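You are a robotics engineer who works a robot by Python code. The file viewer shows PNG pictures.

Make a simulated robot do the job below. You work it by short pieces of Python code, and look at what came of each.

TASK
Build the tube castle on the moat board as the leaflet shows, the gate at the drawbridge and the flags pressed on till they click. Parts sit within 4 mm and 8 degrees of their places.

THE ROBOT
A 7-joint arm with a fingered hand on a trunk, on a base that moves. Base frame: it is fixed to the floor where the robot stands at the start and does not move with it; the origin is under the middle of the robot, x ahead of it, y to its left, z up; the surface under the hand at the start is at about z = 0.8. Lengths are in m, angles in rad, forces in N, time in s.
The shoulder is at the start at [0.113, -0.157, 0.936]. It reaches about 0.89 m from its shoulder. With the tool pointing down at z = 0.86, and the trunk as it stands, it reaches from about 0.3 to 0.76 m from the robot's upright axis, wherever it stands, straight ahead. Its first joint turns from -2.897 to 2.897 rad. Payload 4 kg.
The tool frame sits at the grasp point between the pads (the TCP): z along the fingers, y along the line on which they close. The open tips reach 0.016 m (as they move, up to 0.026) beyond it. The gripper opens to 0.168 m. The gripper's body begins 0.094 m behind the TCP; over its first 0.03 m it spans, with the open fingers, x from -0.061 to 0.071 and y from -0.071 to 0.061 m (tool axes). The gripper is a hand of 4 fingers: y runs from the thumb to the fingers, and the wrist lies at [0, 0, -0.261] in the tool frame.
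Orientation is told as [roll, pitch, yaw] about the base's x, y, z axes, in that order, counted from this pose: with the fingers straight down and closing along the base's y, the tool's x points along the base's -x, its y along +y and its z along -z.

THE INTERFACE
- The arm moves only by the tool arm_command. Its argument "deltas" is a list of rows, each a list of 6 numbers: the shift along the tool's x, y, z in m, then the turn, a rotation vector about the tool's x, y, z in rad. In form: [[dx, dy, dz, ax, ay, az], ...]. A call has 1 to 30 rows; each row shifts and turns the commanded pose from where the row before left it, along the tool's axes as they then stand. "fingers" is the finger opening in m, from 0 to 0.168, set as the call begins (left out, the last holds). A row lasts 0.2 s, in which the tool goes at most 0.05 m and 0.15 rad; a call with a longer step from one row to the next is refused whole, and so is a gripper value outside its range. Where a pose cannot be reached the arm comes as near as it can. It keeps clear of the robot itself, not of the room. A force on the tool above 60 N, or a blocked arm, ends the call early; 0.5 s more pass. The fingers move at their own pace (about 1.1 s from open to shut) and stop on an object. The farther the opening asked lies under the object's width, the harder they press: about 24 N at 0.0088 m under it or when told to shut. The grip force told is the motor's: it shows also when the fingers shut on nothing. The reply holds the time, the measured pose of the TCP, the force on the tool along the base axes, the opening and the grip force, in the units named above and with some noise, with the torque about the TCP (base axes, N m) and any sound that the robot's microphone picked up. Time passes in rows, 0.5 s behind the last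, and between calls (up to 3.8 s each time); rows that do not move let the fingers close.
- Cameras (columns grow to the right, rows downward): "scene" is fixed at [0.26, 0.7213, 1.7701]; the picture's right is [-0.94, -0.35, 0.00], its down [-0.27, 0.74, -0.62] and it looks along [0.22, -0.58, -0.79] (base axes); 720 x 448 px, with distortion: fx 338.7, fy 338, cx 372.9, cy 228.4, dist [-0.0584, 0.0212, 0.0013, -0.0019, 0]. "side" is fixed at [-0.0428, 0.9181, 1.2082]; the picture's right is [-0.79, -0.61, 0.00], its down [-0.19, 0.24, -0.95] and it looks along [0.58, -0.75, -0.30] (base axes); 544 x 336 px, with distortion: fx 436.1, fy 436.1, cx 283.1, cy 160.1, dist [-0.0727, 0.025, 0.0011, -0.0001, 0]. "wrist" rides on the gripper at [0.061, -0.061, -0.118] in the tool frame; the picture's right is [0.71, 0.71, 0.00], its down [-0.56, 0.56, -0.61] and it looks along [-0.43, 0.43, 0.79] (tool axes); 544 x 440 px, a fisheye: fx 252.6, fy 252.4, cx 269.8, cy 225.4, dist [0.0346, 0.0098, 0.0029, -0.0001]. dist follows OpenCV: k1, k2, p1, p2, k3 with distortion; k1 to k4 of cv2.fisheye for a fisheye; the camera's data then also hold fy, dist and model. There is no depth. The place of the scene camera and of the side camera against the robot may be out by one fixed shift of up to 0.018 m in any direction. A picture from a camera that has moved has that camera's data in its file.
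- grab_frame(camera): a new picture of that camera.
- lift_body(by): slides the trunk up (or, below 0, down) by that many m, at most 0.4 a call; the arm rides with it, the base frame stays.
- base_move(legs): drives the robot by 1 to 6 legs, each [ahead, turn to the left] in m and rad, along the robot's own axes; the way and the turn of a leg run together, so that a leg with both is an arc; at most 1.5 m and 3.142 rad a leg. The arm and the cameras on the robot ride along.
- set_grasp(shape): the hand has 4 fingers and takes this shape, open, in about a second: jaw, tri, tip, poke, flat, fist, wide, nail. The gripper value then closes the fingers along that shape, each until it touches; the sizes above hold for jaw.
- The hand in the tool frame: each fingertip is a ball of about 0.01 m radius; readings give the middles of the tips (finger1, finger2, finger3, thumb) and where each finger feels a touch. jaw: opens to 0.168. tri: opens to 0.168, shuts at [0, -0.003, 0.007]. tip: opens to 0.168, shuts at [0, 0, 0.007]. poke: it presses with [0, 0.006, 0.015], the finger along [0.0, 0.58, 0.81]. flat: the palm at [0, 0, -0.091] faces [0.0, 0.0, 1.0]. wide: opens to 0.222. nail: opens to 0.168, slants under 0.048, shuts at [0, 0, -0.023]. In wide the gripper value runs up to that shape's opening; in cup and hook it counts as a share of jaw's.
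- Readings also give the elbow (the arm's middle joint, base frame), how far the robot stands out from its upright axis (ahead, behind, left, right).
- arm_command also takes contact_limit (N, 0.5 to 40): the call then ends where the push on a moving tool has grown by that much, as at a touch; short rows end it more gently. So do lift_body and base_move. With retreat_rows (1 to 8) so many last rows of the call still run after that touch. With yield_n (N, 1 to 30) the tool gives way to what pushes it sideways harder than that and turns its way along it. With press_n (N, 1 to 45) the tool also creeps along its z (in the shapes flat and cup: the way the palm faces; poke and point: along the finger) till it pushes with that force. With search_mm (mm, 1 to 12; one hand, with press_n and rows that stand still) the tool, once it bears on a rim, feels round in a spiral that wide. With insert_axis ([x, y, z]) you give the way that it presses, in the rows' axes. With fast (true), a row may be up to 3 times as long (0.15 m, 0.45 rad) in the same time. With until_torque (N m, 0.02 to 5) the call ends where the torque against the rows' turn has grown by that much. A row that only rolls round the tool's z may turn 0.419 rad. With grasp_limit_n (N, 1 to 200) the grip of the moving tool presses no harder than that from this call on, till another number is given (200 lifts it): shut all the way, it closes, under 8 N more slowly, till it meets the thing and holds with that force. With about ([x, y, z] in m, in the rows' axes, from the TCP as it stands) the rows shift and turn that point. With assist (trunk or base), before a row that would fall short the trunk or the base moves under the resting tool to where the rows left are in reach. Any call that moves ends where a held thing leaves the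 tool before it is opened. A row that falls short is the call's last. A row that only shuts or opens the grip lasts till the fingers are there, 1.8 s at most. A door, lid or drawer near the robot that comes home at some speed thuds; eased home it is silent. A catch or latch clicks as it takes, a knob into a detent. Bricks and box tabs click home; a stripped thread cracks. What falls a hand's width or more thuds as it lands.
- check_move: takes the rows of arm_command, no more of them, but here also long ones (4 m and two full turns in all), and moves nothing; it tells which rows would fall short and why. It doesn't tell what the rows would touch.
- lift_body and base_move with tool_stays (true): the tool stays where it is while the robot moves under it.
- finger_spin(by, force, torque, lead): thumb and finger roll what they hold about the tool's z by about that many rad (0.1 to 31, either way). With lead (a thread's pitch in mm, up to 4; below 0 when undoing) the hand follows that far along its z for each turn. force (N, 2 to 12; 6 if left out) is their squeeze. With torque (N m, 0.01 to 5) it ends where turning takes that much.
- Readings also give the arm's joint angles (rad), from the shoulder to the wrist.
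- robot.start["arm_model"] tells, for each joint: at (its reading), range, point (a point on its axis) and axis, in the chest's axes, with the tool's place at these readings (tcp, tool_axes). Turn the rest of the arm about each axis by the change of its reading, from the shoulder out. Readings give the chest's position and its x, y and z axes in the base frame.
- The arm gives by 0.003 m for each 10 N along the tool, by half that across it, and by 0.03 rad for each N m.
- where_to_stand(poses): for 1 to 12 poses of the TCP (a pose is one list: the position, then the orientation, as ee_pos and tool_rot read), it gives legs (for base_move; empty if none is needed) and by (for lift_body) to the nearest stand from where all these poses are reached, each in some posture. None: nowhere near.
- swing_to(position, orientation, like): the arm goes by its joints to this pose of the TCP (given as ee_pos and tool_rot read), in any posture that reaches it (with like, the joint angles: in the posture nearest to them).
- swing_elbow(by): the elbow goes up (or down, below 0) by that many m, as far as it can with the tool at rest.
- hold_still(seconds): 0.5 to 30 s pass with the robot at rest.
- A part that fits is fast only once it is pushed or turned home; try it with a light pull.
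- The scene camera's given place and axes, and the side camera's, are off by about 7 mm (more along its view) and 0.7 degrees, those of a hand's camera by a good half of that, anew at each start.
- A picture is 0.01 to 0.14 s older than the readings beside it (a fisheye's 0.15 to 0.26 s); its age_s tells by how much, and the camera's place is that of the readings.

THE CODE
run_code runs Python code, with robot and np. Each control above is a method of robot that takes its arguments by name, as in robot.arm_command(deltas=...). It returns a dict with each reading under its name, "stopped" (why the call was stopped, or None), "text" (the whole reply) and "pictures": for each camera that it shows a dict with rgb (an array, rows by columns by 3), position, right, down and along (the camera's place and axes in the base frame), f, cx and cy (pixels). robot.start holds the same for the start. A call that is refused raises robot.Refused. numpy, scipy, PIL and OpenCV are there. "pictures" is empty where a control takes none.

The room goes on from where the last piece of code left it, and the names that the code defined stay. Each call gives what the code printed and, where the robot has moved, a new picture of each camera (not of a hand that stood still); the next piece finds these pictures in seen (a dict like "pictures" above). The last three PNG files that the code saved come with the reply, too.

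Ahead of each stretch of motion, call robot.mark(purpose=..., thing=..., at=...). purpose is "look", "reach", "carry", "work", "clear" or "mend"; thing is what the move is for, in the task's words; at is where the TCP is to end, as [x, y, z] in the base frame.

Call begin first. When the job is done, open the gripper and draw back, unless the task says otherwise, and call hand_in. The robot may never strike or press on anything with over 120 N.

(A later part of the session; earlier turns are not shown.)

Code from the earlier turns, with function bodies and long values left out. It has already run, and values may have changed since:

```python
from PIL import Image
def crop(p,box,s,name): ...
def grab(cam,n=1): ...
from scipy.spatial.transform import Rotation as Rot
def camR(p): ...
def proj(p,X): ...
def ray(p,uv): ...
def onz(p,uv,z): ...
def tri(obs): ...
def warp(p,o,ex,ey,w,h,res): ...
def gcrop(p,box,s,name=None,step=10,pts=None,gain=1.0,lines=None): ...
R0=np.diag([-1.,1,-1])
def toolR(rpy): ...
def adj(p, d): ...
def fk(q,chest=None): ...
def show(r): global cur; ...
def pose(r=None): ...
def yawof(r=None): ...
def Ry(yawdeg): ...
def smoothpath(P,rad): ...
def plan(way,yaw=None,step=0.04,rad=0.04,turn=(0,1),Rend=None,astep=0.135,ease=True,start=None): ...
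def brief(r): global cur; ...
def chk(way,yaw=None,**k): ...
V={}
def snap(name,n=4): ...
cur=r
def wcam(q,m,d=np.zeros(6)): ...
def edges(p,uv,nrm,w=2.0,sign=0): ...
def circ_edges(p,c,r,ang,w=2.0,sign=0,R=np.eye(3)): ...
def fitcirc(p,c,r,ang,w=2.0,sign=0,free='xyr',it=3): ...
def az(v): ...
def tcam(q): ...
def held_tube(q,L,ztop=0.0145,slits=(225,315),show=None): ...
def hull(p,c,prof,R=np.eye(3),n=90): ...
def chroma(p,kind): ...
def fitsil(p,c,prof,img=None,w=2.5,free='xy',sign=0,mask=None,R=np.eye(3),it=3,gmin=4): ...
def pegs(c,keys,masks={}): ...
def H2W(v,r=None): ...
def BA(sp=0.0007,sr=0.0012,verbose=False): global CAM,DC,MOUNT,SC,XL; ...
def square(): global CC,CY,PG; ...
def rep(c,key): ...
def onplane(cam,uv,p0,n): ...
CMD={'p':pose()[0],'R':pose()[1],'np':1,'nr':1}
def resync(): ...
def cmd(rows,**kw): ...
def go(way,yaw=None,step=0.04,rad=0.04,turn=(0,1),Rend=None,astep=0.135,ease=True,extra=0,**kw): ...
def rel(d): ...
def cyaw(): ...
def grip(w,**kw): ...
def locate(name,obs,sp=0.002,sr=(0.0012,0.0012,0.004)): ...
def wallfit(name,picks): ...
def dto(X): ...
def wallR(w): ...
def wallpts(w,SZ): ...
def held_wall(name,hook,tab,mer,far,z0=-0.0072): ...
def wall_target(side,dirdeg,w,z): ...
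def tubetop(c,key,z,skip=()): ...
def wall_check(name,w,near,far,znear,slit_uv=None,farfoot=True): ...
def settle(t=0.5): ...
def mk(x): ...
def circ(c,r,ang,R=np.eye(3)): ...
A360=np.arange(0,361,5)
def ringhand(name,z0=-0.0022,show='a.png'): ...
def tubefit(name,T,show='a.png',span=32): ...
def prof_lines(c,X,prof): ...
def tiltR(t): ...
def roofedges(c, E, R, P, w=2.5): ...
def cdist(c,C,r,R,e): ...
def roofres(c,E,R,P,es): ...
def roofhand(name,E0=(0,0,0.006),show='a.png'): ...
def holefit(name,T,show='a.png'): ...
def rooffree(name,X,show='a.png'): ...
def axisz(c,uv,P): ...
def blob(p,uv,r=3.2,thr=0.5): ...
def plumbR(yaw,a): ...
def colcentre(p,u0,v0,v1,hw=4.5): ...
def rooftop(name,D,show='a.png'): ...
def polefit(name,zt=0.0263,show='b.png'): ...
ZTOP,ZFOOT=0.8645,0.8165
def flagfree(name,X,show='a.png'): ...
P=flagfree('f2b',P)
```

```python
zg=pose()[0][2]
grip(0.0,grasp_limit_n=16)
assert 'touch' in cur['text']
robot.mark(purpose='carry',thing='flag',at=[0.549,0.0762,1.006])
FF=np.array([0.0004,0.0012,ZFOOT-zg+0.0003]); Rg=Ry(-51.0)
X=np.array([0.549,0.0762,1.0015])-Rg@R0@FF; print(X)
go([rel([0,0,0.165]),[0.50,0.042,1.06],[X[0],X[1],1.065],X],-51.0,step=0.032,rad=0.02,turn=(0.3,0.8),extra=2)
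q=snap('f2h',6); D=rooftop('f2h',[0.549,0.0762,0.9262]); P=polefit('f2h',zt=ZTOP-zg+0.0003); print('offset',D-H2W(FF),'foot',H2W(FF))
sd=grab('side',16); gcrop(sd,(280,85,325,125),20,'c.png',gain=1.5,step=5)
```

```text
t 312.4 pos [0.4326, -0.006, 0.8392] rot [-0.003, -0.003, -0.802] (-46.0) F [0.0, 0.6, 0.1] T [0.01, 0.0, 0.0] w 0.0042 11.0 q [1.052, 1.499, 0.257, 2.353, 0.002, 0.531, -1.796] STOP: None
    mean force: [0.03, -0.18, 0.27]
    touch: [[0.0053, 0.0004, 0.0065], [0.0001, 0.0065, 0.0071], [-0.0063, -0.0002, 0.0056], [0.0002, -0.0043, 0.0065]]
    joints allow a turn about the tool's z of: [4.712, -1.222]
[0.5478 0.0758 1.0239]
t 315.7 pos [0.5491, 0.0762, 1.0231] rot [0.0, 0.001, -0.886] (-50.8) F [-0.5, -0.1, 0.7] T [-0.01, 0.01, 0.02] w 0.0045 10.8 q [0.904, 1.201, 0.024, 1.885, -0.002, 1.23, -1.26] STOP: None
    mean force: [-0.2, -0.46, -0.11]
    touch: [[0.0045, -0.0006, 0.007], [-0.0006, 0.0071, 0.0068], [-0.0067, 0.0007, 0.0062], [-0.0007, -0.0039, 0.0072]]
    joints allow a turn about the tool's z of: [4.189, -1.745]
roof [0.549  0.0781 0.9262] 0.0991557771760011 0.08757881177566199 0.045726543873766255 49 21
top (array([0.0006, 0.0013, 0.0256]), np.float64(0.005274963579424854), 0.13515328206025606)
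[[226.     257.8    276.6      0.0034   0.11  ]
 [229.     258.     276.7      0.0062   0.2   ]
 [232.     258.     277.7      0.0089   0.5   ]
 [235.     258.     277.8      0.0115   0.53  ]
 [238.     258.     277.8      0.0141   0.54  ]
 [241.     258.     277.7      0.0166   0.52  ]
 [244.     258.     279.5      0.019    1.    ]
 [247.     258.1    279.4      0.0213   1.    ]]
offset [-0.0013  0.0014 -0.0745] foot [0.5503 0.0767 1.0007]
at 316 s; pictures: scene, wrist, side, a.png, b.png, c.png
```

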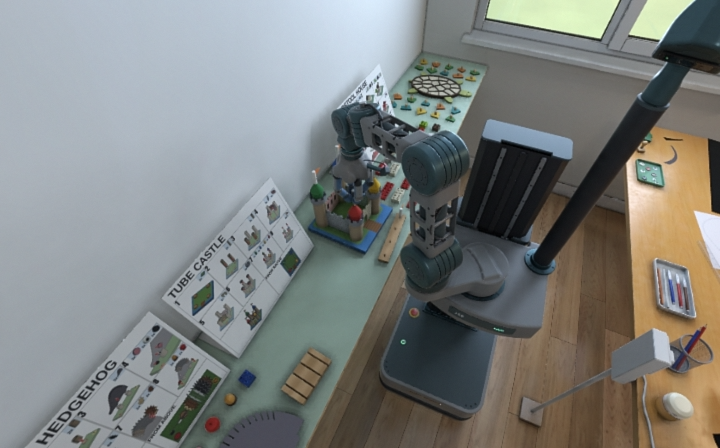

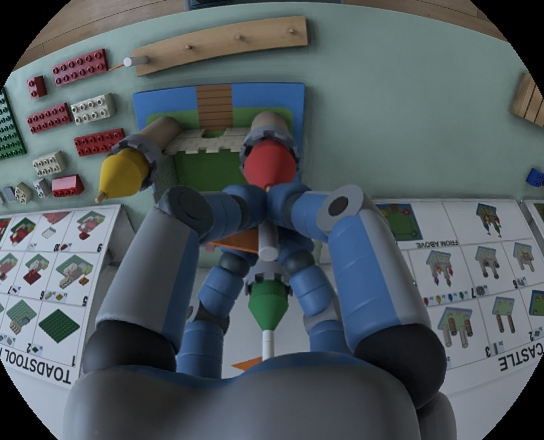

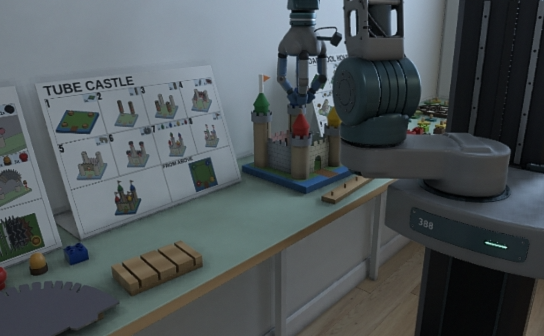

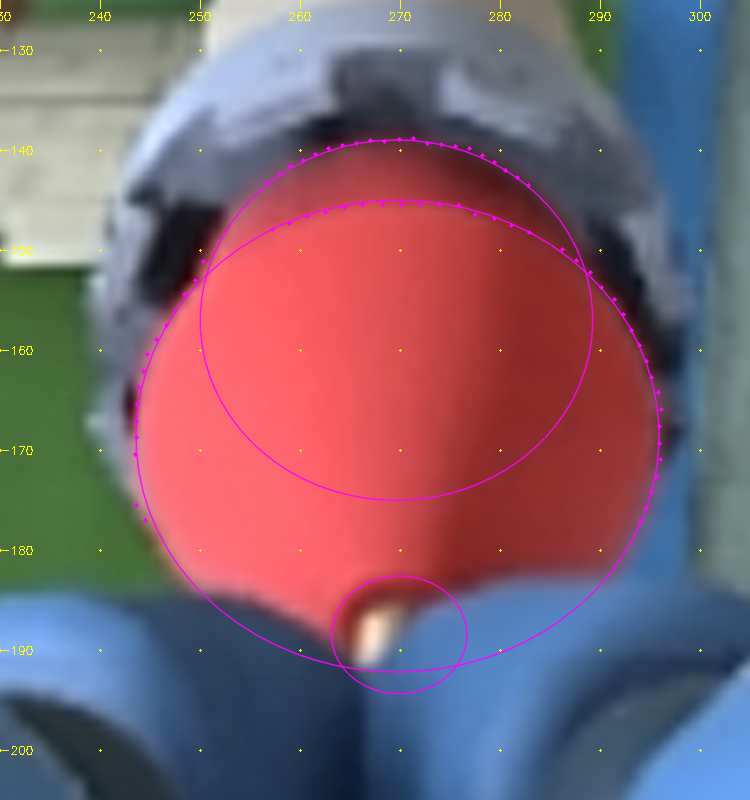

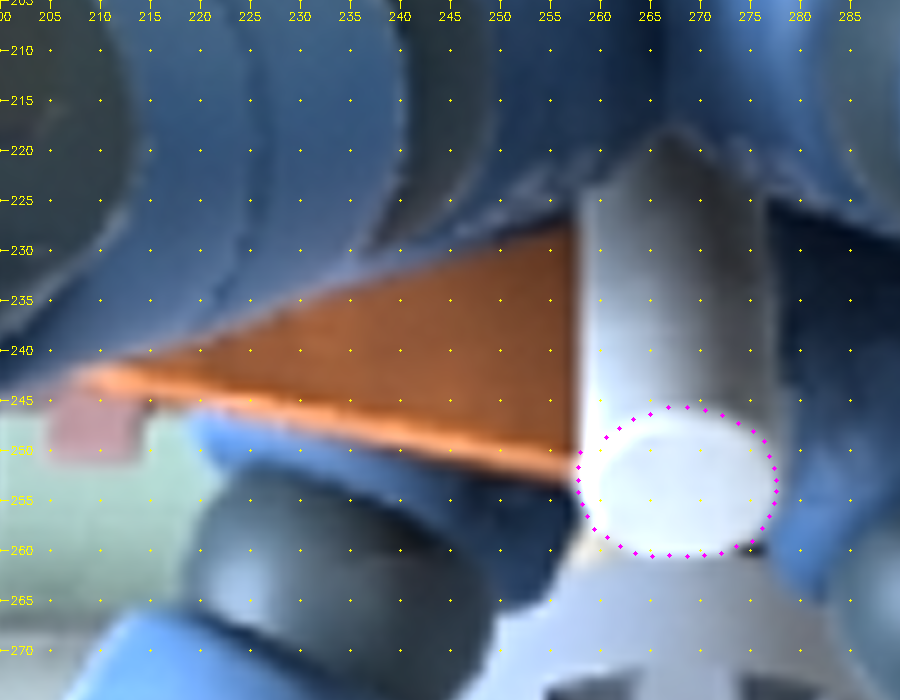

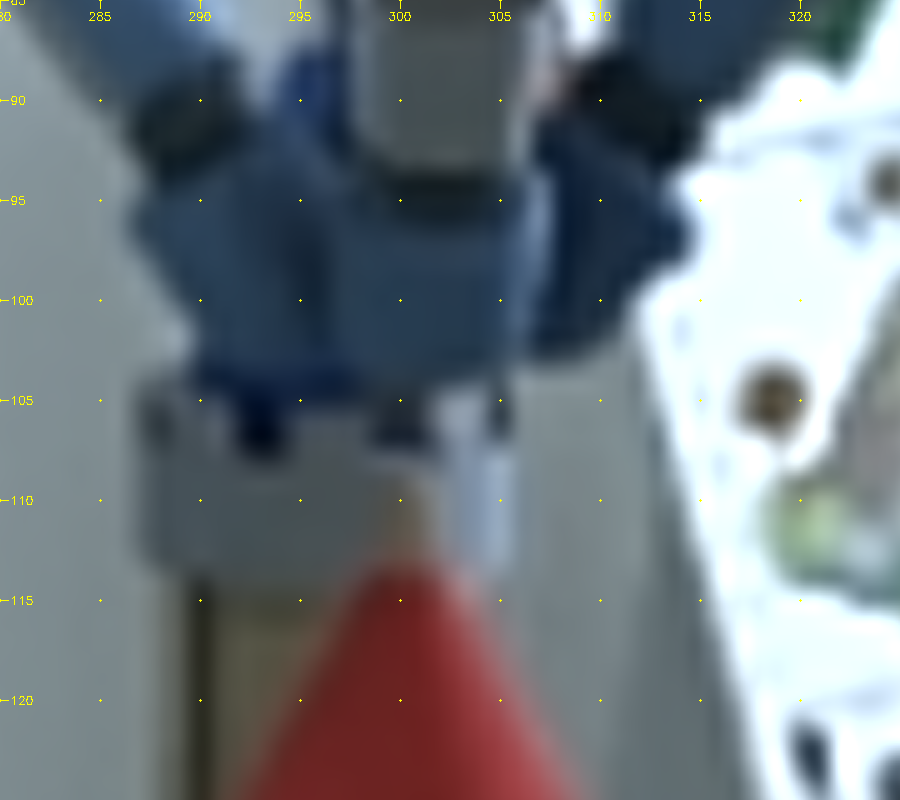

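```python
def pennant(name,uv,P,dz=-0.0095):
    t=tcam(V[name]); X=onz(t,uv,P[2]+dz); d=X-P; w=V[name]['Rt']@R0@d; print(name,'len',np.linalg.norm(d[:2]).round(4),'azH',np.degrees(np.arctan2(d[1],d[0])).round(1),'world',np.degrees(np.arctan2(w[1],w[0])).round(1))
for n,uv,z in (('f2b',(206.3,238.9),ZTOP-zg),('f2h',(207.3,242.3),0.0256),('f3b',(206.3,240.2),0.0264),('f3c',(207.5,242.7),0.0267),('f4b',(206.0,239.8),0.0279),('f4l',(205.8,243.4),0.0270)):
    Pn=fitcirc(tcam(V[n]),[0.0005,0.001,z] if n!='f4l' else [0.002,0.002,z],0.0053,range(0,360,10),w=4,sign=0,free='xy')[0]; pennant(n,uv,Pn)
```

```text
f2b len 0.0333 azH -46.4 world -92.4
f2h len 0.0335 azH -43.6 world -94.4
f3b len 0.0331 azH -46.4 world -92.5
f3c len 0.0332 azH -45.1 world -91.1
f4b len 0.0328 azH -45.8 world -92.2
f4l len 0.0337 azH -48.9 world -99.7
at 316 s; pictures: none, as the robot has not moved
```

```python
FF=np.array([0.0005,0.001,ZFOOT-zg+0.0003])
Rn=Rot.from_rotvec([0,0,np.radians(-2.6)]).as_matrix()@CMD['R']
go([rel([-0.001,0.0013,-0.001]),rel([-0.001,0.0013,-0.003])],Rend=Rn,step=0.004,rad=0.001,extra=3)
q=snap('f2i',6); D=rooftop('f2i',D); P=polefit('f2i',zt=ZTOP-zg+0.0003,show=None); print('offset',D-H2W(FF),'foot',H2W(FF))
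sd=grab('side',16); gcrop(sd,(280,85,325,125),20,'c.png',gain=1.8,step=5)
```

```text
t 316.6 pos [0.5478, 0.0753, 1.021] rot [0.001, -0.003, -0.929] (-53.2) F [0.1, 0.1, 0.3] T [0.0, 0.0, -0.01] w 0.0045 11.6 q [0.895, 1.208, 0.023, 1.894, -0.002, 1.222, -1.215] STOP: None
    mean force: [0.1, 0.2, 0.04]
    touch: [[0.004, 0.0, 0.0077], [-0.0001, 0.0075, 0.0064], [-0.0059, 0.0009, 0.0058], [0.0, -0.0042, 0.0069]]
    joints allow a turn about the tool's z of: [4.189, -1.745]
roof [0.548  0.078  0.9262] 0.3267523927647644 0.00017611208539067627 0.05948063787538667 22 10
top (array([0.0006, 0.0016, 0.0256]), np.float64(0.005231481763509264), 0.14276014399625114)
[[226.     258.     276.6      0.0033   0.16  ]
 [229.     257.9    277.3      0.0061   0.35  ]
 [232.     258.1    277.8      0.0088   0.55  ]
 [235.     258.1    277.8      0.0115   0.56  ]
 [238.     258.1    277.8      0.014    0.56  ]
 [241.     258.1    278.7      0.0165   0.81  ]
 [244.     258.1    279.5      0.0189   1.03  ]
 [247.     258.1    274.7      0.0213  -0.23  ]]
offset [-0.0009  0.0026 -0.0724] foot [0.549  0.0755 0.9986]
at 317 s; pictures: scene, wrist, side, a.png, c.png
```

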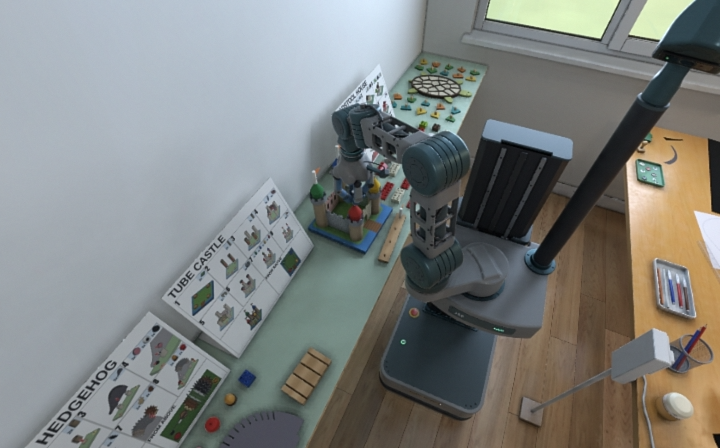

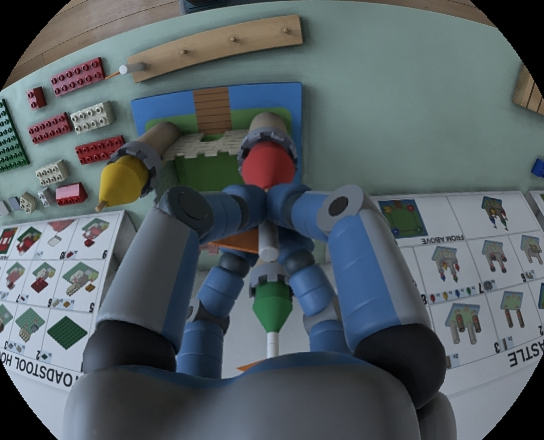

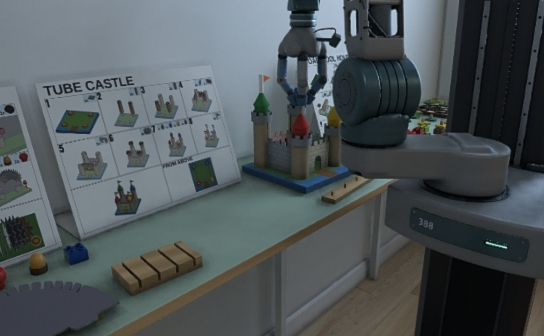

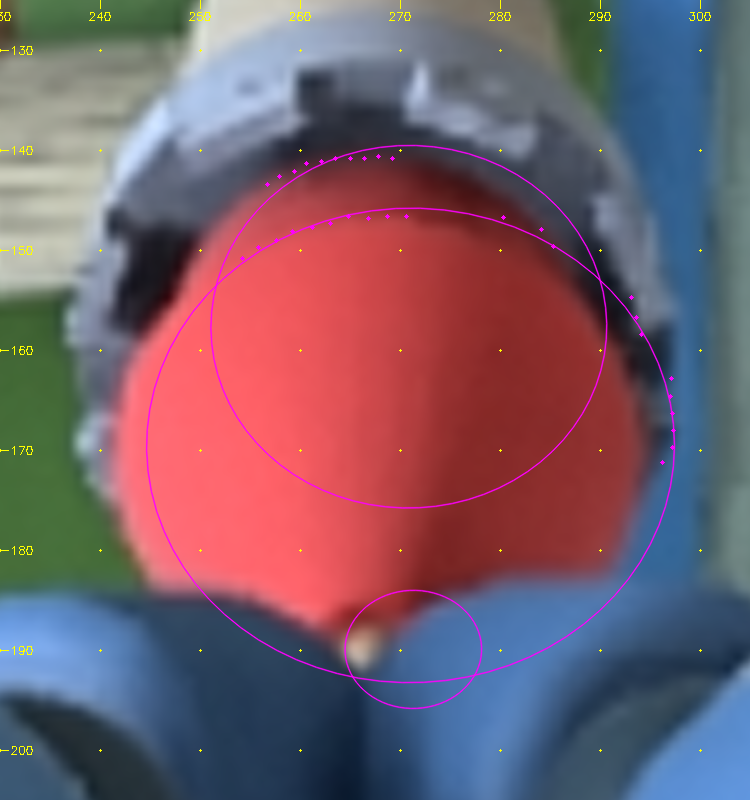

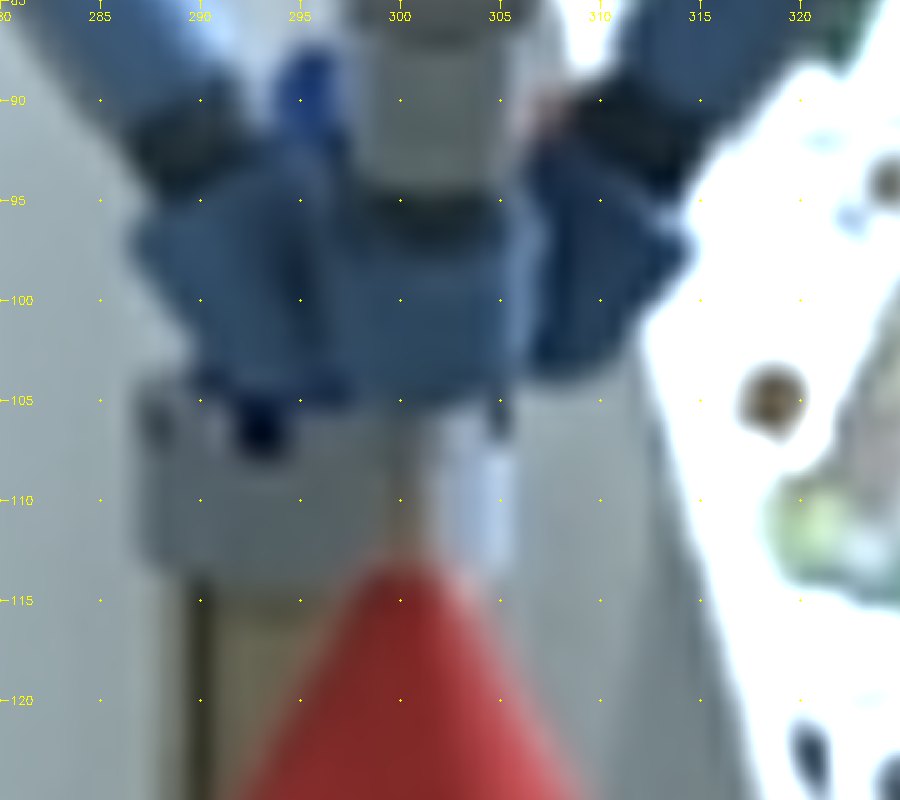

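```python
D=rooftop('f2i',[0.5487,0.0755,0.9262]); print('offset',D-H2W(FF),'foot',H2W(FF))
```

```text
roof [0.5484 0.0753 0.9262] 0.18130792501053047 0.10493080574369401 0.005583283436165903 50 21
offset [-0.0005 -0.0001 -0.0724] foot [0.549  0.0755 0.9986]
at 317 s; pictures: a.png
```

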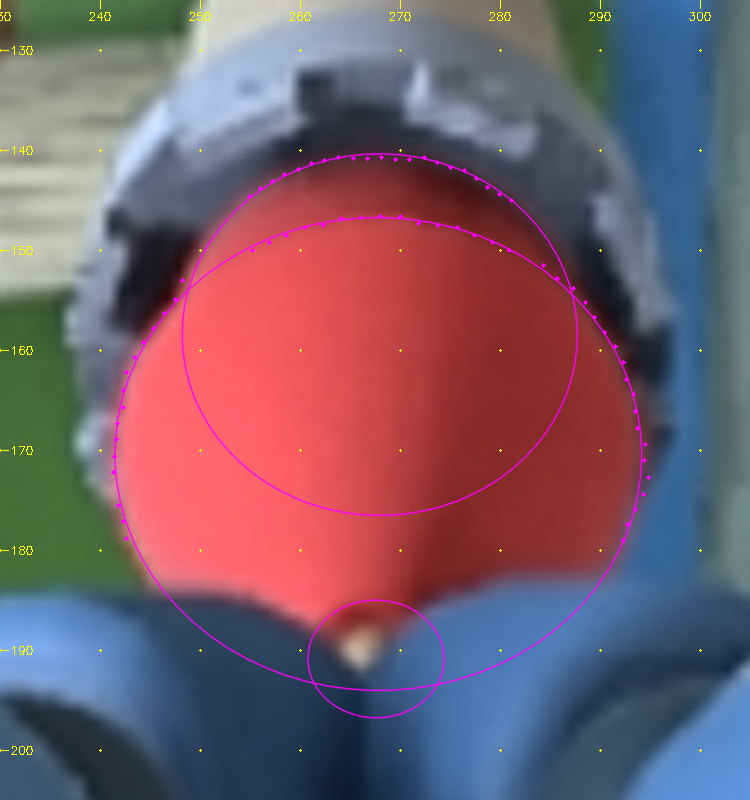

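```python
robot.mark(purpose='work',thing='flag',at=[0.5478,0.0758,1.006])
go([rel([-0.0003,0,-0.002]),rel([-0.0003,0,-0.0175])],Rend=CMD['R'],step=0.003,rad=0.001,contact_limit=3)
print('foot',H2W(FF))
sd0=grab('side',10); q0=snap('f2j',5)
if 'snap' in cur['text']:
    go([rel([0,0,0.004])],Rend=CMD['R'],step=0.003,contact_limit=3,extra=2)
sd1=grab('side',12); q1=snap('f2k',5)
Image.fromarray(np.hstack([gcrop(x,(282,98,319,148),14,None,gain=1.5,step=5) for x in(sd0,sd1)])).save('c.png')
Image.fromarray(np.hstack([gcrop(x,(230,120,305,200),7,None,gain=1.8,step=10) for x in(q0,q1)])).save('a.png')
```

```text
t 318.6 pos [0.5468, 0.0768, 1.0068] rot [0.001, -0.001, -0.929] (-53.2) F [-0.9, -0.3, 0.6] T [0.03, -0.03, 0.01] w 0.0038 14.5 q [0.892, 1.215, 0.038, 1.925, -0.003, 1.176, -1.218] STOP: stopped in row 7: the force on the tool changed by as much as was asked; the commanded pose now lies on the row's line, as far along as the tool got
    touch: [[0.0042, 0.0006, 0.0075], [-0.0002, 0.0072, 0.0075], [-0.0055, 0.0019, 0.006], [0.0002, -0.0042, 0.007]]
    joints allow a turn about the tool's z of: [4.189, -1.745]
    heard: snap
    stopped in row 7: the force on the tool changed by as much as was asked; the commanded pose now lies on the row's line, as far along as the tool got
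foot [0.5479 0.077  0.9844]
t 320.2 pos [0.5472, 0.0772, 1.0115] rot [0.001, -0.001, -0.929] (-53.2) F [0.1, 0.8, -0.1] T [-0.03, -0.03, 0.02] w 0.004 10.9 q [0.892, 1.213, 0.031, 1.918, -0.002, 1.19, -1.216] STOP: None
    mean force: [0.13, -0.25, 0.48]
    touch: [[0.0045, -0.0003, 0.0068], [-0.0006, 0.0076, 0.0068], [-0.0063, 0.0005, 0.0063], [0.0004, -0.0045, 0.0069]]
    joints allow a turn about the tool's z of: [4.189, -1.745]
at 320 s; pictures: scene, wrist, side, c.png, a.png
```

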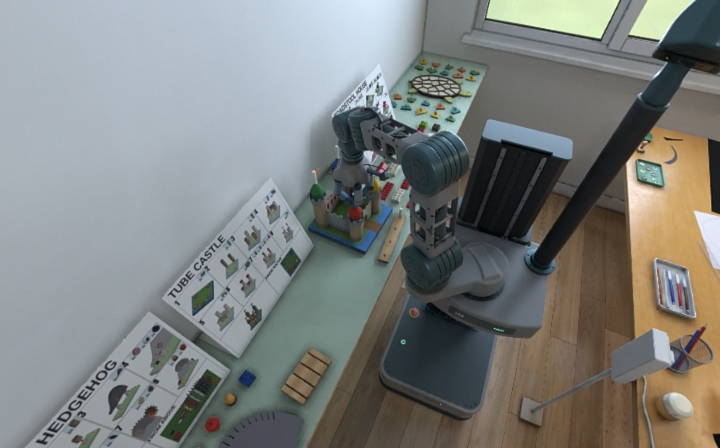

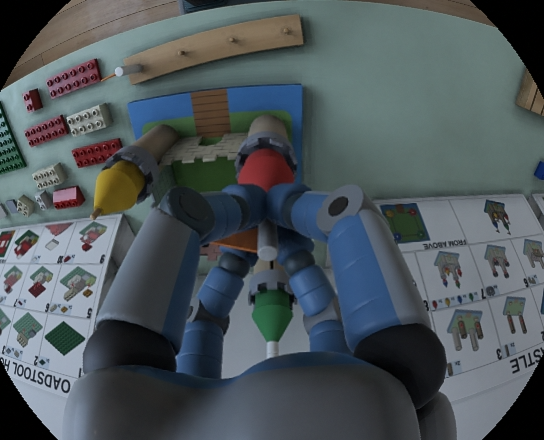

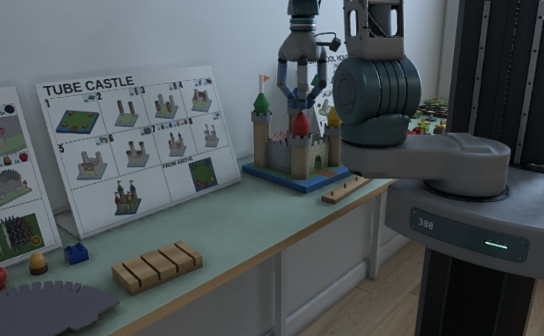

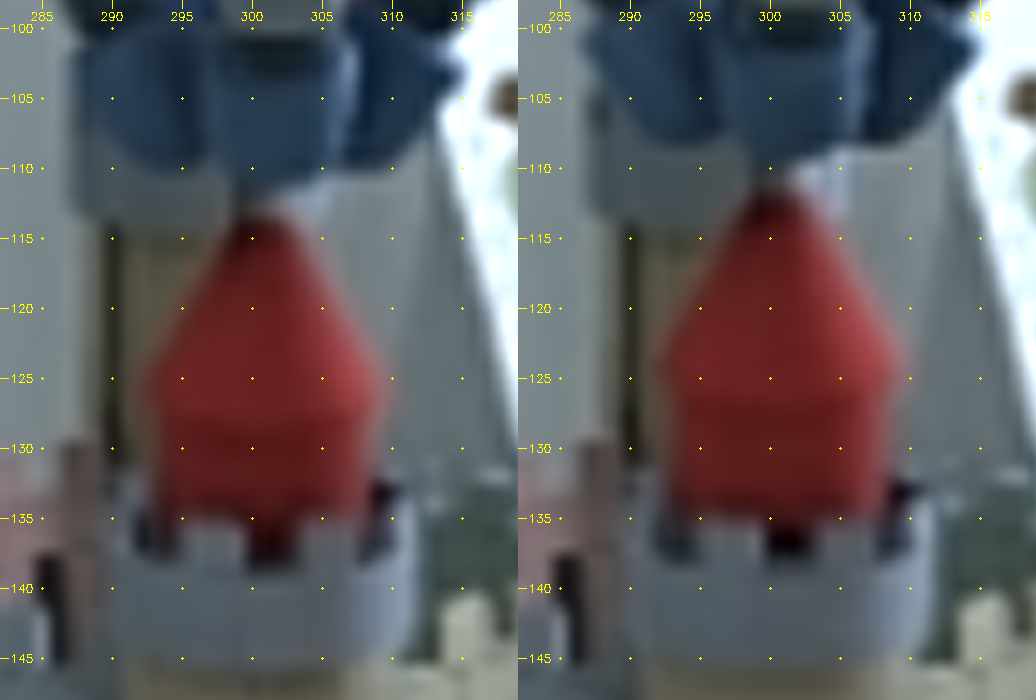

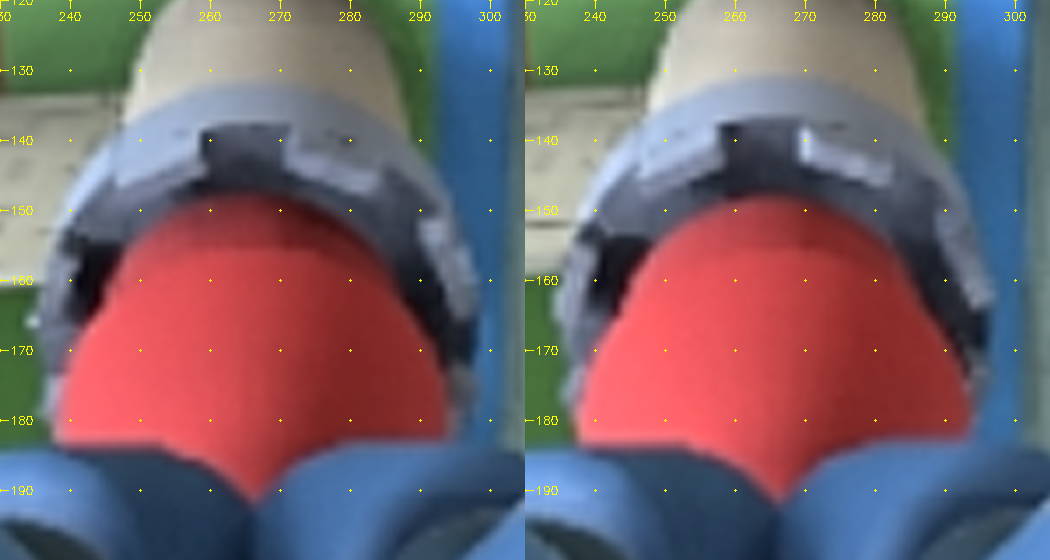

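```python
go([rel([0,-0.0003,-0.0048])],Rend=CMD['R'],step=0.003,contact_limit=2.5)
robot.mark(purpose='clear',thing='flag',at=[0.547,0.077,1.075])
grip(0.04)
robot.mark(purpose='reach',thing='flag',at=[0.4345,-0.0663,0.8378])
go([rel([0,0,0.072]),[0.44,-0.058,1.05],[0.4345,-0.0663,0.97],[0.4345,-0.0663,0.885]],-46.0,step=0.04,rad=0.022,turn=(0.25,0.7),extra=2)
snap('f1a',5); P=flagfree('f1a',[0.4345,-0.0663])
gcrop(grab('side',8),(240,55,345,190),7,'c.png',gain=1.5)
```

```text
t 321.3 pos [0.547, 0.0768, 1.006] rot [0.001, -0.001, -0.929] (-53.2) F [0.6, -0.2, 1.3] T [0.01, -0.02, -0.01] w 0.004 11.2 q [0.89, 1.215, 0.038, 1.927, -0.002, 1.176, -1.216] STOP: None
    touch: [[0.0042, 0.0002, 0.0075], [-0.0004, 0.0077, 0.0069], [-0.006, 0.0008, 0.0059], [0.0004, -0.0039, 0.0064]]
    joints allow a turn about the tool's z of: [4.189, -1.745]
t 322.5 pos [0.547, 0.0769, 1.0055] rot [0.001, -0.001, -0.929] (-53.2) F [-0.1, -0.5, 0.3] T [-0.02, -0.02, 0.02] w 0.0407 0.0 q [0.89, 1.215, 0.038, 1.927, -0.002, 1.175, -1.216] STOP: None
    mean force: [0.07, -0.21, 0.48]
    joints allow a turn about the tool's z of: [4.189, -1.745]
t 325.2 pos [0.4334, -0.0672, 0.8859] rot [0.002, -0.004, -0.809] (-46.4) F [-0.7, -0.4, 0.8] T [-0.02, 0.02, -0.03] w 0.0403 0.0 q [1.171, 1.475, 0.216, 2.182, -0.003, 0.742, -1.881] STOP: None
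    mean force: [0.43, -0.87, -0.7]
    joints allow a turn about the tool's z of: [4.887, -1.047]
top (array([ 0.433 , -0.066 ,  0.8645]), 0.0053, 0.2478886514607464) offset [-0.0004  0.0012 -0.0214]
at 325 s; pictures: scene, wrist, side, a.png, c.png
```

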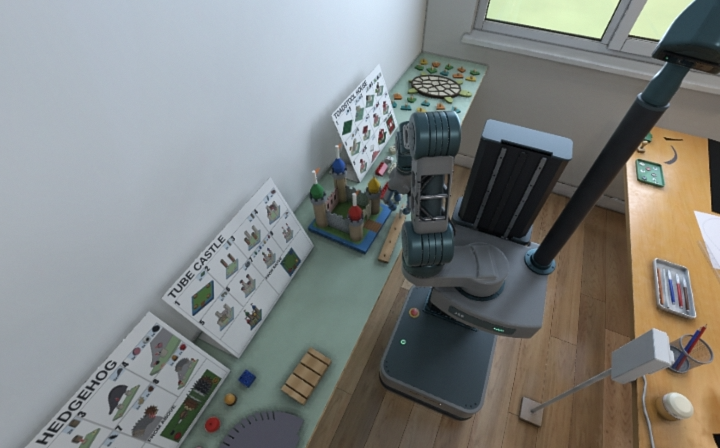

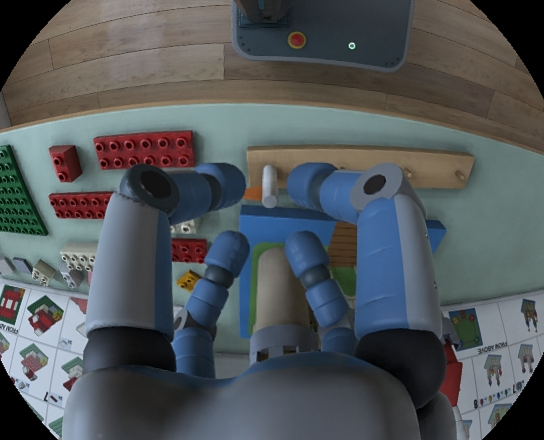

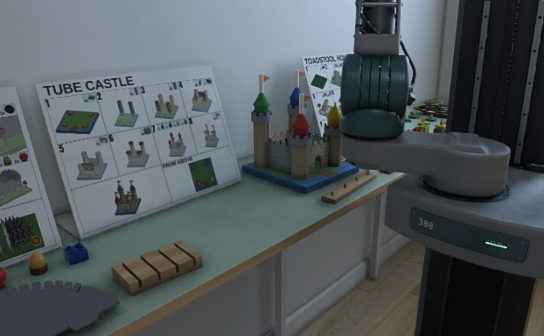

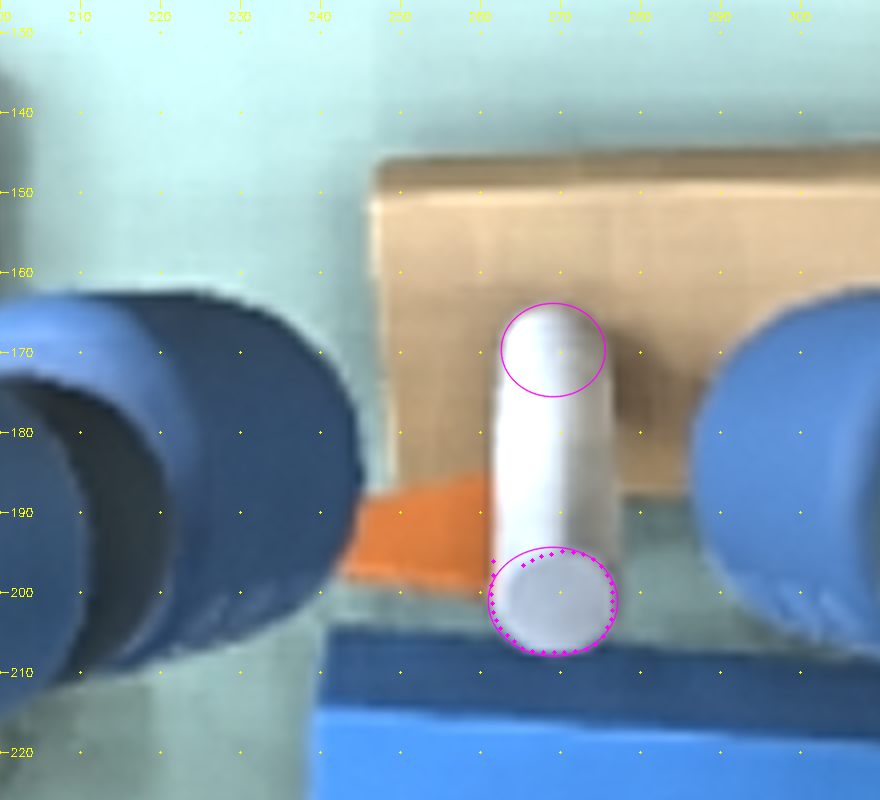

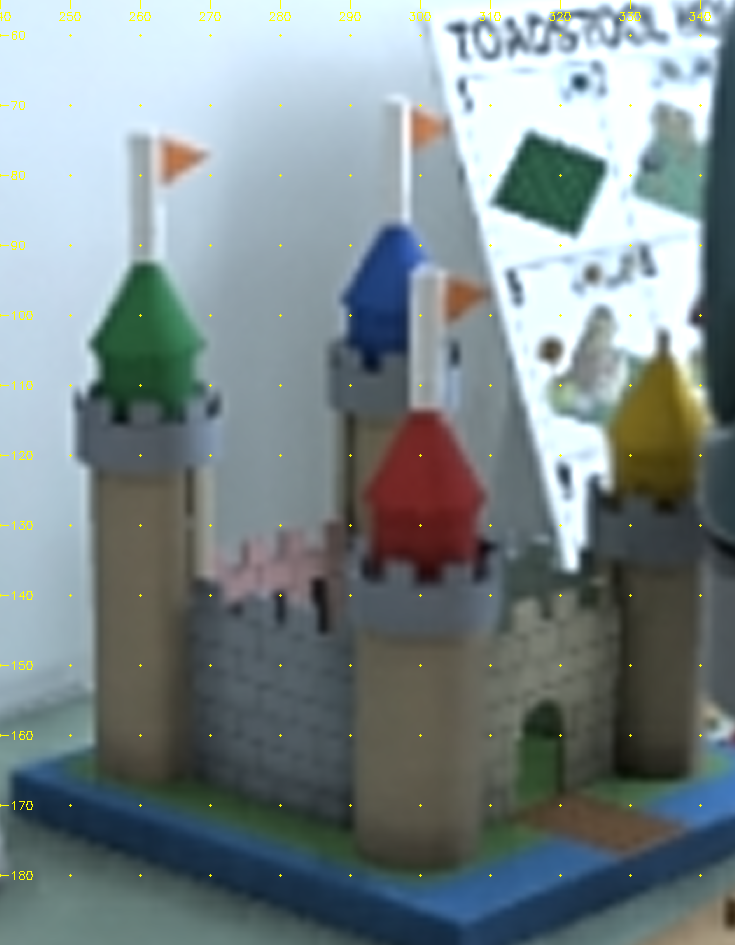

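```python
go([rel([-0.0012,0.0009,-0.0472])],-46.2,step=0.016,extra=2)
snap('f1b',5); P=flagfree('f1b',P)
```

```text
t 326.6 pos [0.4332, -0.0646, 0.8385] rot [0.002, -0.004, -0.809] (-46.4) F [0.1, 0.8, -0.4] T [-0.01, -0.01, 0.0] w 0.0403 0.1 q [1.168, 1.477, 0.346, 2.217, -0.002, 0.578, -1.881] STOP: None
    mean force: [-0.34, 0.04, -0.31]
    joints allow a turn about the tool's z of: [4.887, -1.047]
top (array([ 0.4346, -0.0662,  0.8645]), 0.0053, 0.08503331769785802) offset [ 0.0014 -0.0016  0.026 ]
at 327 s; pictures: scene, wrist, side, a.png
```

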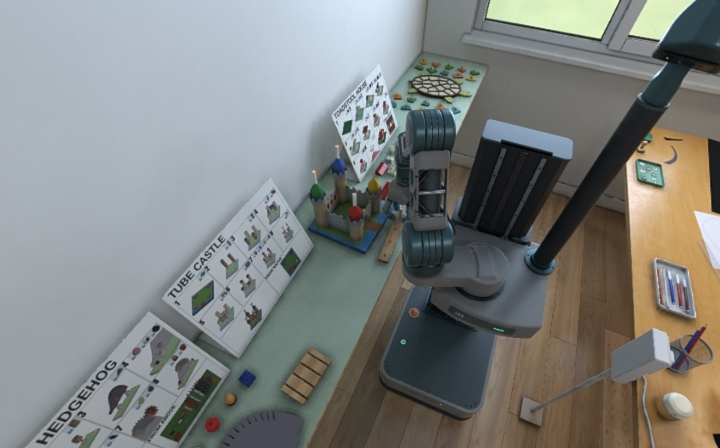

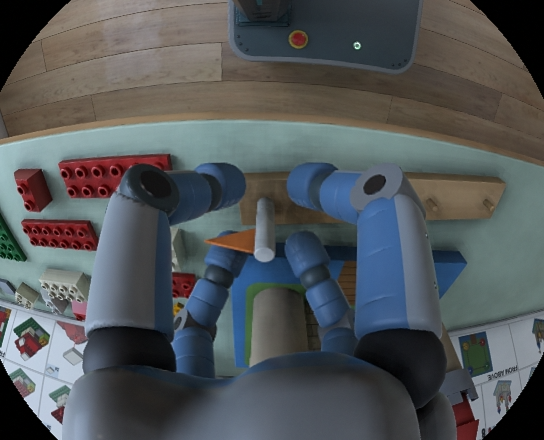

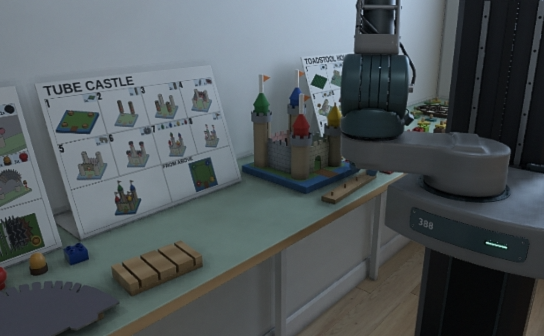

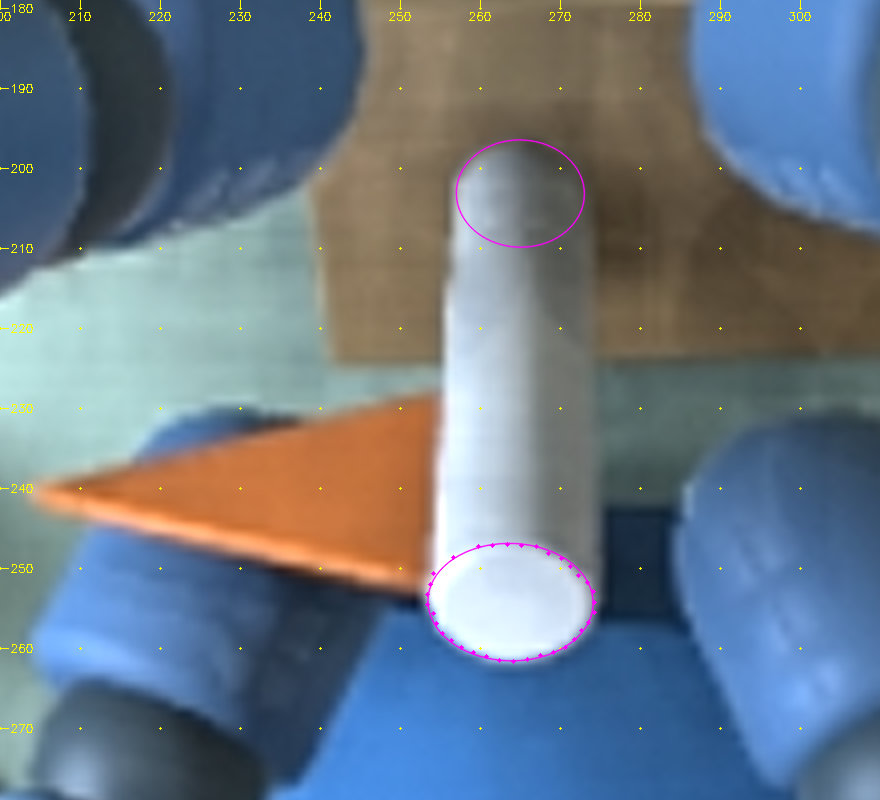

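```python
go([rel([0.0003,-0.0014,0.0])],Rend=CMD['R'],step=0.004,extra=3)
snap('f1b',5); P=flagfree('f1b',P)
```

```text
t 327.4 pos [0.4339, -0.0673, 0.8386] rot [0.0, -0.004, -0.809] (-46.4) F [0.9, -0.9, -0.4] T [0.0, 0.02, -0.02] w 0.0403 0.1 q [1.169, 1.475, 0.346, 2.213, -0.002, 0.581, -1.881] STOP: None
    mean force: [0.49, 0.42, -0.28]
    joints allow a turn about the tool's z of: [4.887, -1.047]
top (array([ 0.4347, -0.0674,  0.8645]), 0.0053, 0.08197013190492253) offset [ 0.0008 -0.0001  0.0259]
at 327 s; pictures: scene, wrist, side, a.png
```

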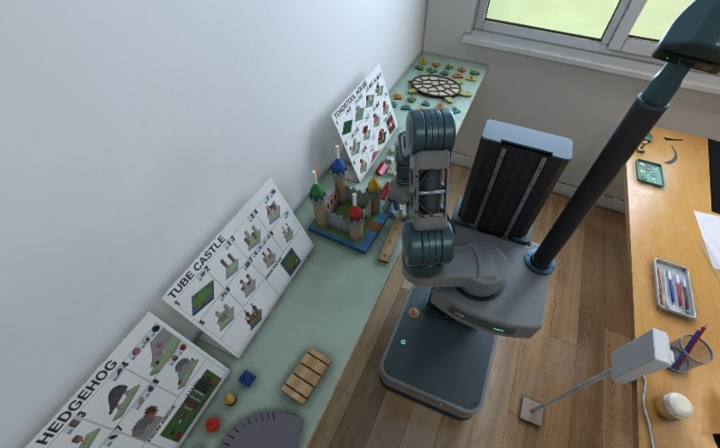

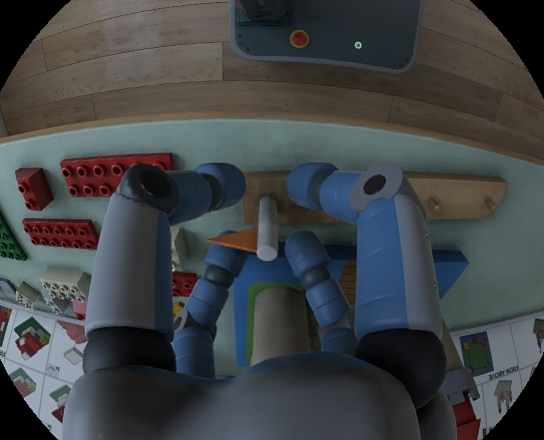

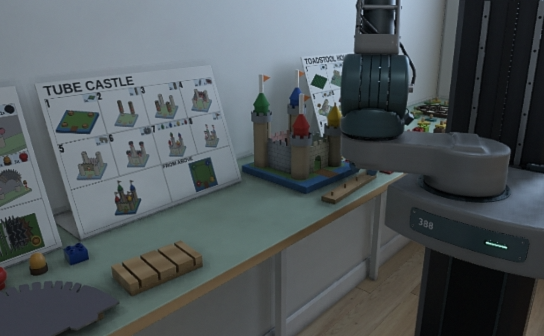

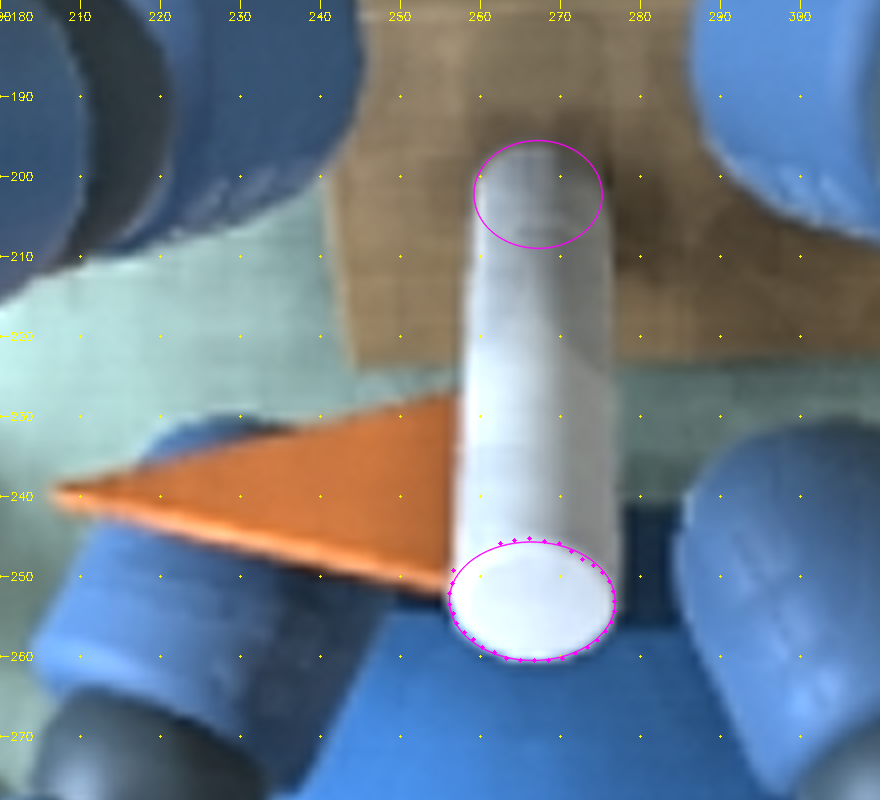

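```python
zg=pose()[0][2]
grip(0.0,grasp_limit_n=16)
assert 'touch' in cur['text']
robot.mark(purpose='carry',thing='flag',at=[0.5348,-0.0585,1.006])
FF=np.array([0.0004,0.0012,ZFOOT-zg+0.0003]); Rg=Ry(-52.0)
X=np.array([0.5348,-0.0585,1.0015])-Rg@R0@FF; print(X)
go([rel([0,0,0.175]),[0.485,-0.063,1.06],[X[0],X[1],1.065],X],-52.0,step=0.032,rad=0.02,turn=(0.5,0.8),extra=2)
q=snap('f1h',6); D=rooftop('f1h',[0.5348,-0.0585,0.9262]); P=polefit('f1h',zt=ZTOP-zg+0.0003); print('offset',D-H2W(FF),'foot',H2W(FF))
sd=grab('side',16); gcrop(sd,(312,80,357,120),20,'c.png',gain=1.3,step=5)
```

```text
t 329.2 pos [0.4339, -0.0672, 0.8386] rot [0.0, -0.004, -0.809] (-46.4) F [0.3, -0.4, 0.8] T [-0.02, 0.0, -0.01] w 0.0069 11.1 q [1.169, 1.475, 0.346, 2.213, -0.002, 0.581, -1.881] STOP: None
    mean force: [0.03, -0.23, 0.54]
    touch: [[0.006, 0.0008, 0.0059], [-0.0001, 0.007, 0.0061], [-0.0041, 0.0008, 0.0073], [-0.0006, -0.004, 0.0058]]
    joints allow a turn about the tool's z of: [4.887, -1.047]
[ 0.5336 -0.0589  1.0233]
t 332.2 pos [0.5346, -0.0561, 1.0226] rot [-0.005, 0.002, -0.911] (-52.2) F [1.2, -0.1, 0.5] T [0.01, 0.01, 0.01] w 0.0067 16.0 q [1.169, 1.201, 0.159, 1.724, 0.014, 1.26, -1.518] STOP: None
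    mean force: [0.25, -0.31, -0.4]
    touch: [[0.0065, 0.0003, 0.0057], [-0.0003, 0.0072, 0.0057], [-0.004, 0.0004, 0.0071], [-0.0001, -0.0042, 0.0061]]
    joints allow a turn about the tool's z of: [4.538, -1.571]
roof [ 0.5355 -0.0576  0.9262] 0.1959107293238062 0.21497226915077822 -0.0995998207579543 50 21
top (array([-0.0006,  0.0016,  0.0262]), np.float64(0.005362176308628314), 0.10550102034800543)
[[226.     259.7    279.3      0.0038   1.44  ]
 [229.     259.8    279.3      0.0066   1.46  ]
 [232.     259.9    279.6      0.0093   1.56  ]
 [235.     259.9    279.7      0.0119   1.58  ]
 [238.     259.9    279.7      0.0145   1.57  ]
 [241.     259.6    279.7      0.017    1.49  ]
 [244.     259.5    274.7      0.0194   0.13  ]
 [247.     259.5    276.4      0.0217   0.58  ]]
offset [-0.0002 -0.0019 -0.0746] foot [ 0.5357 -0.0557  1.0008]
at 332 s; pictures: scene, wrist, side, a.png, b.png, c.png
```

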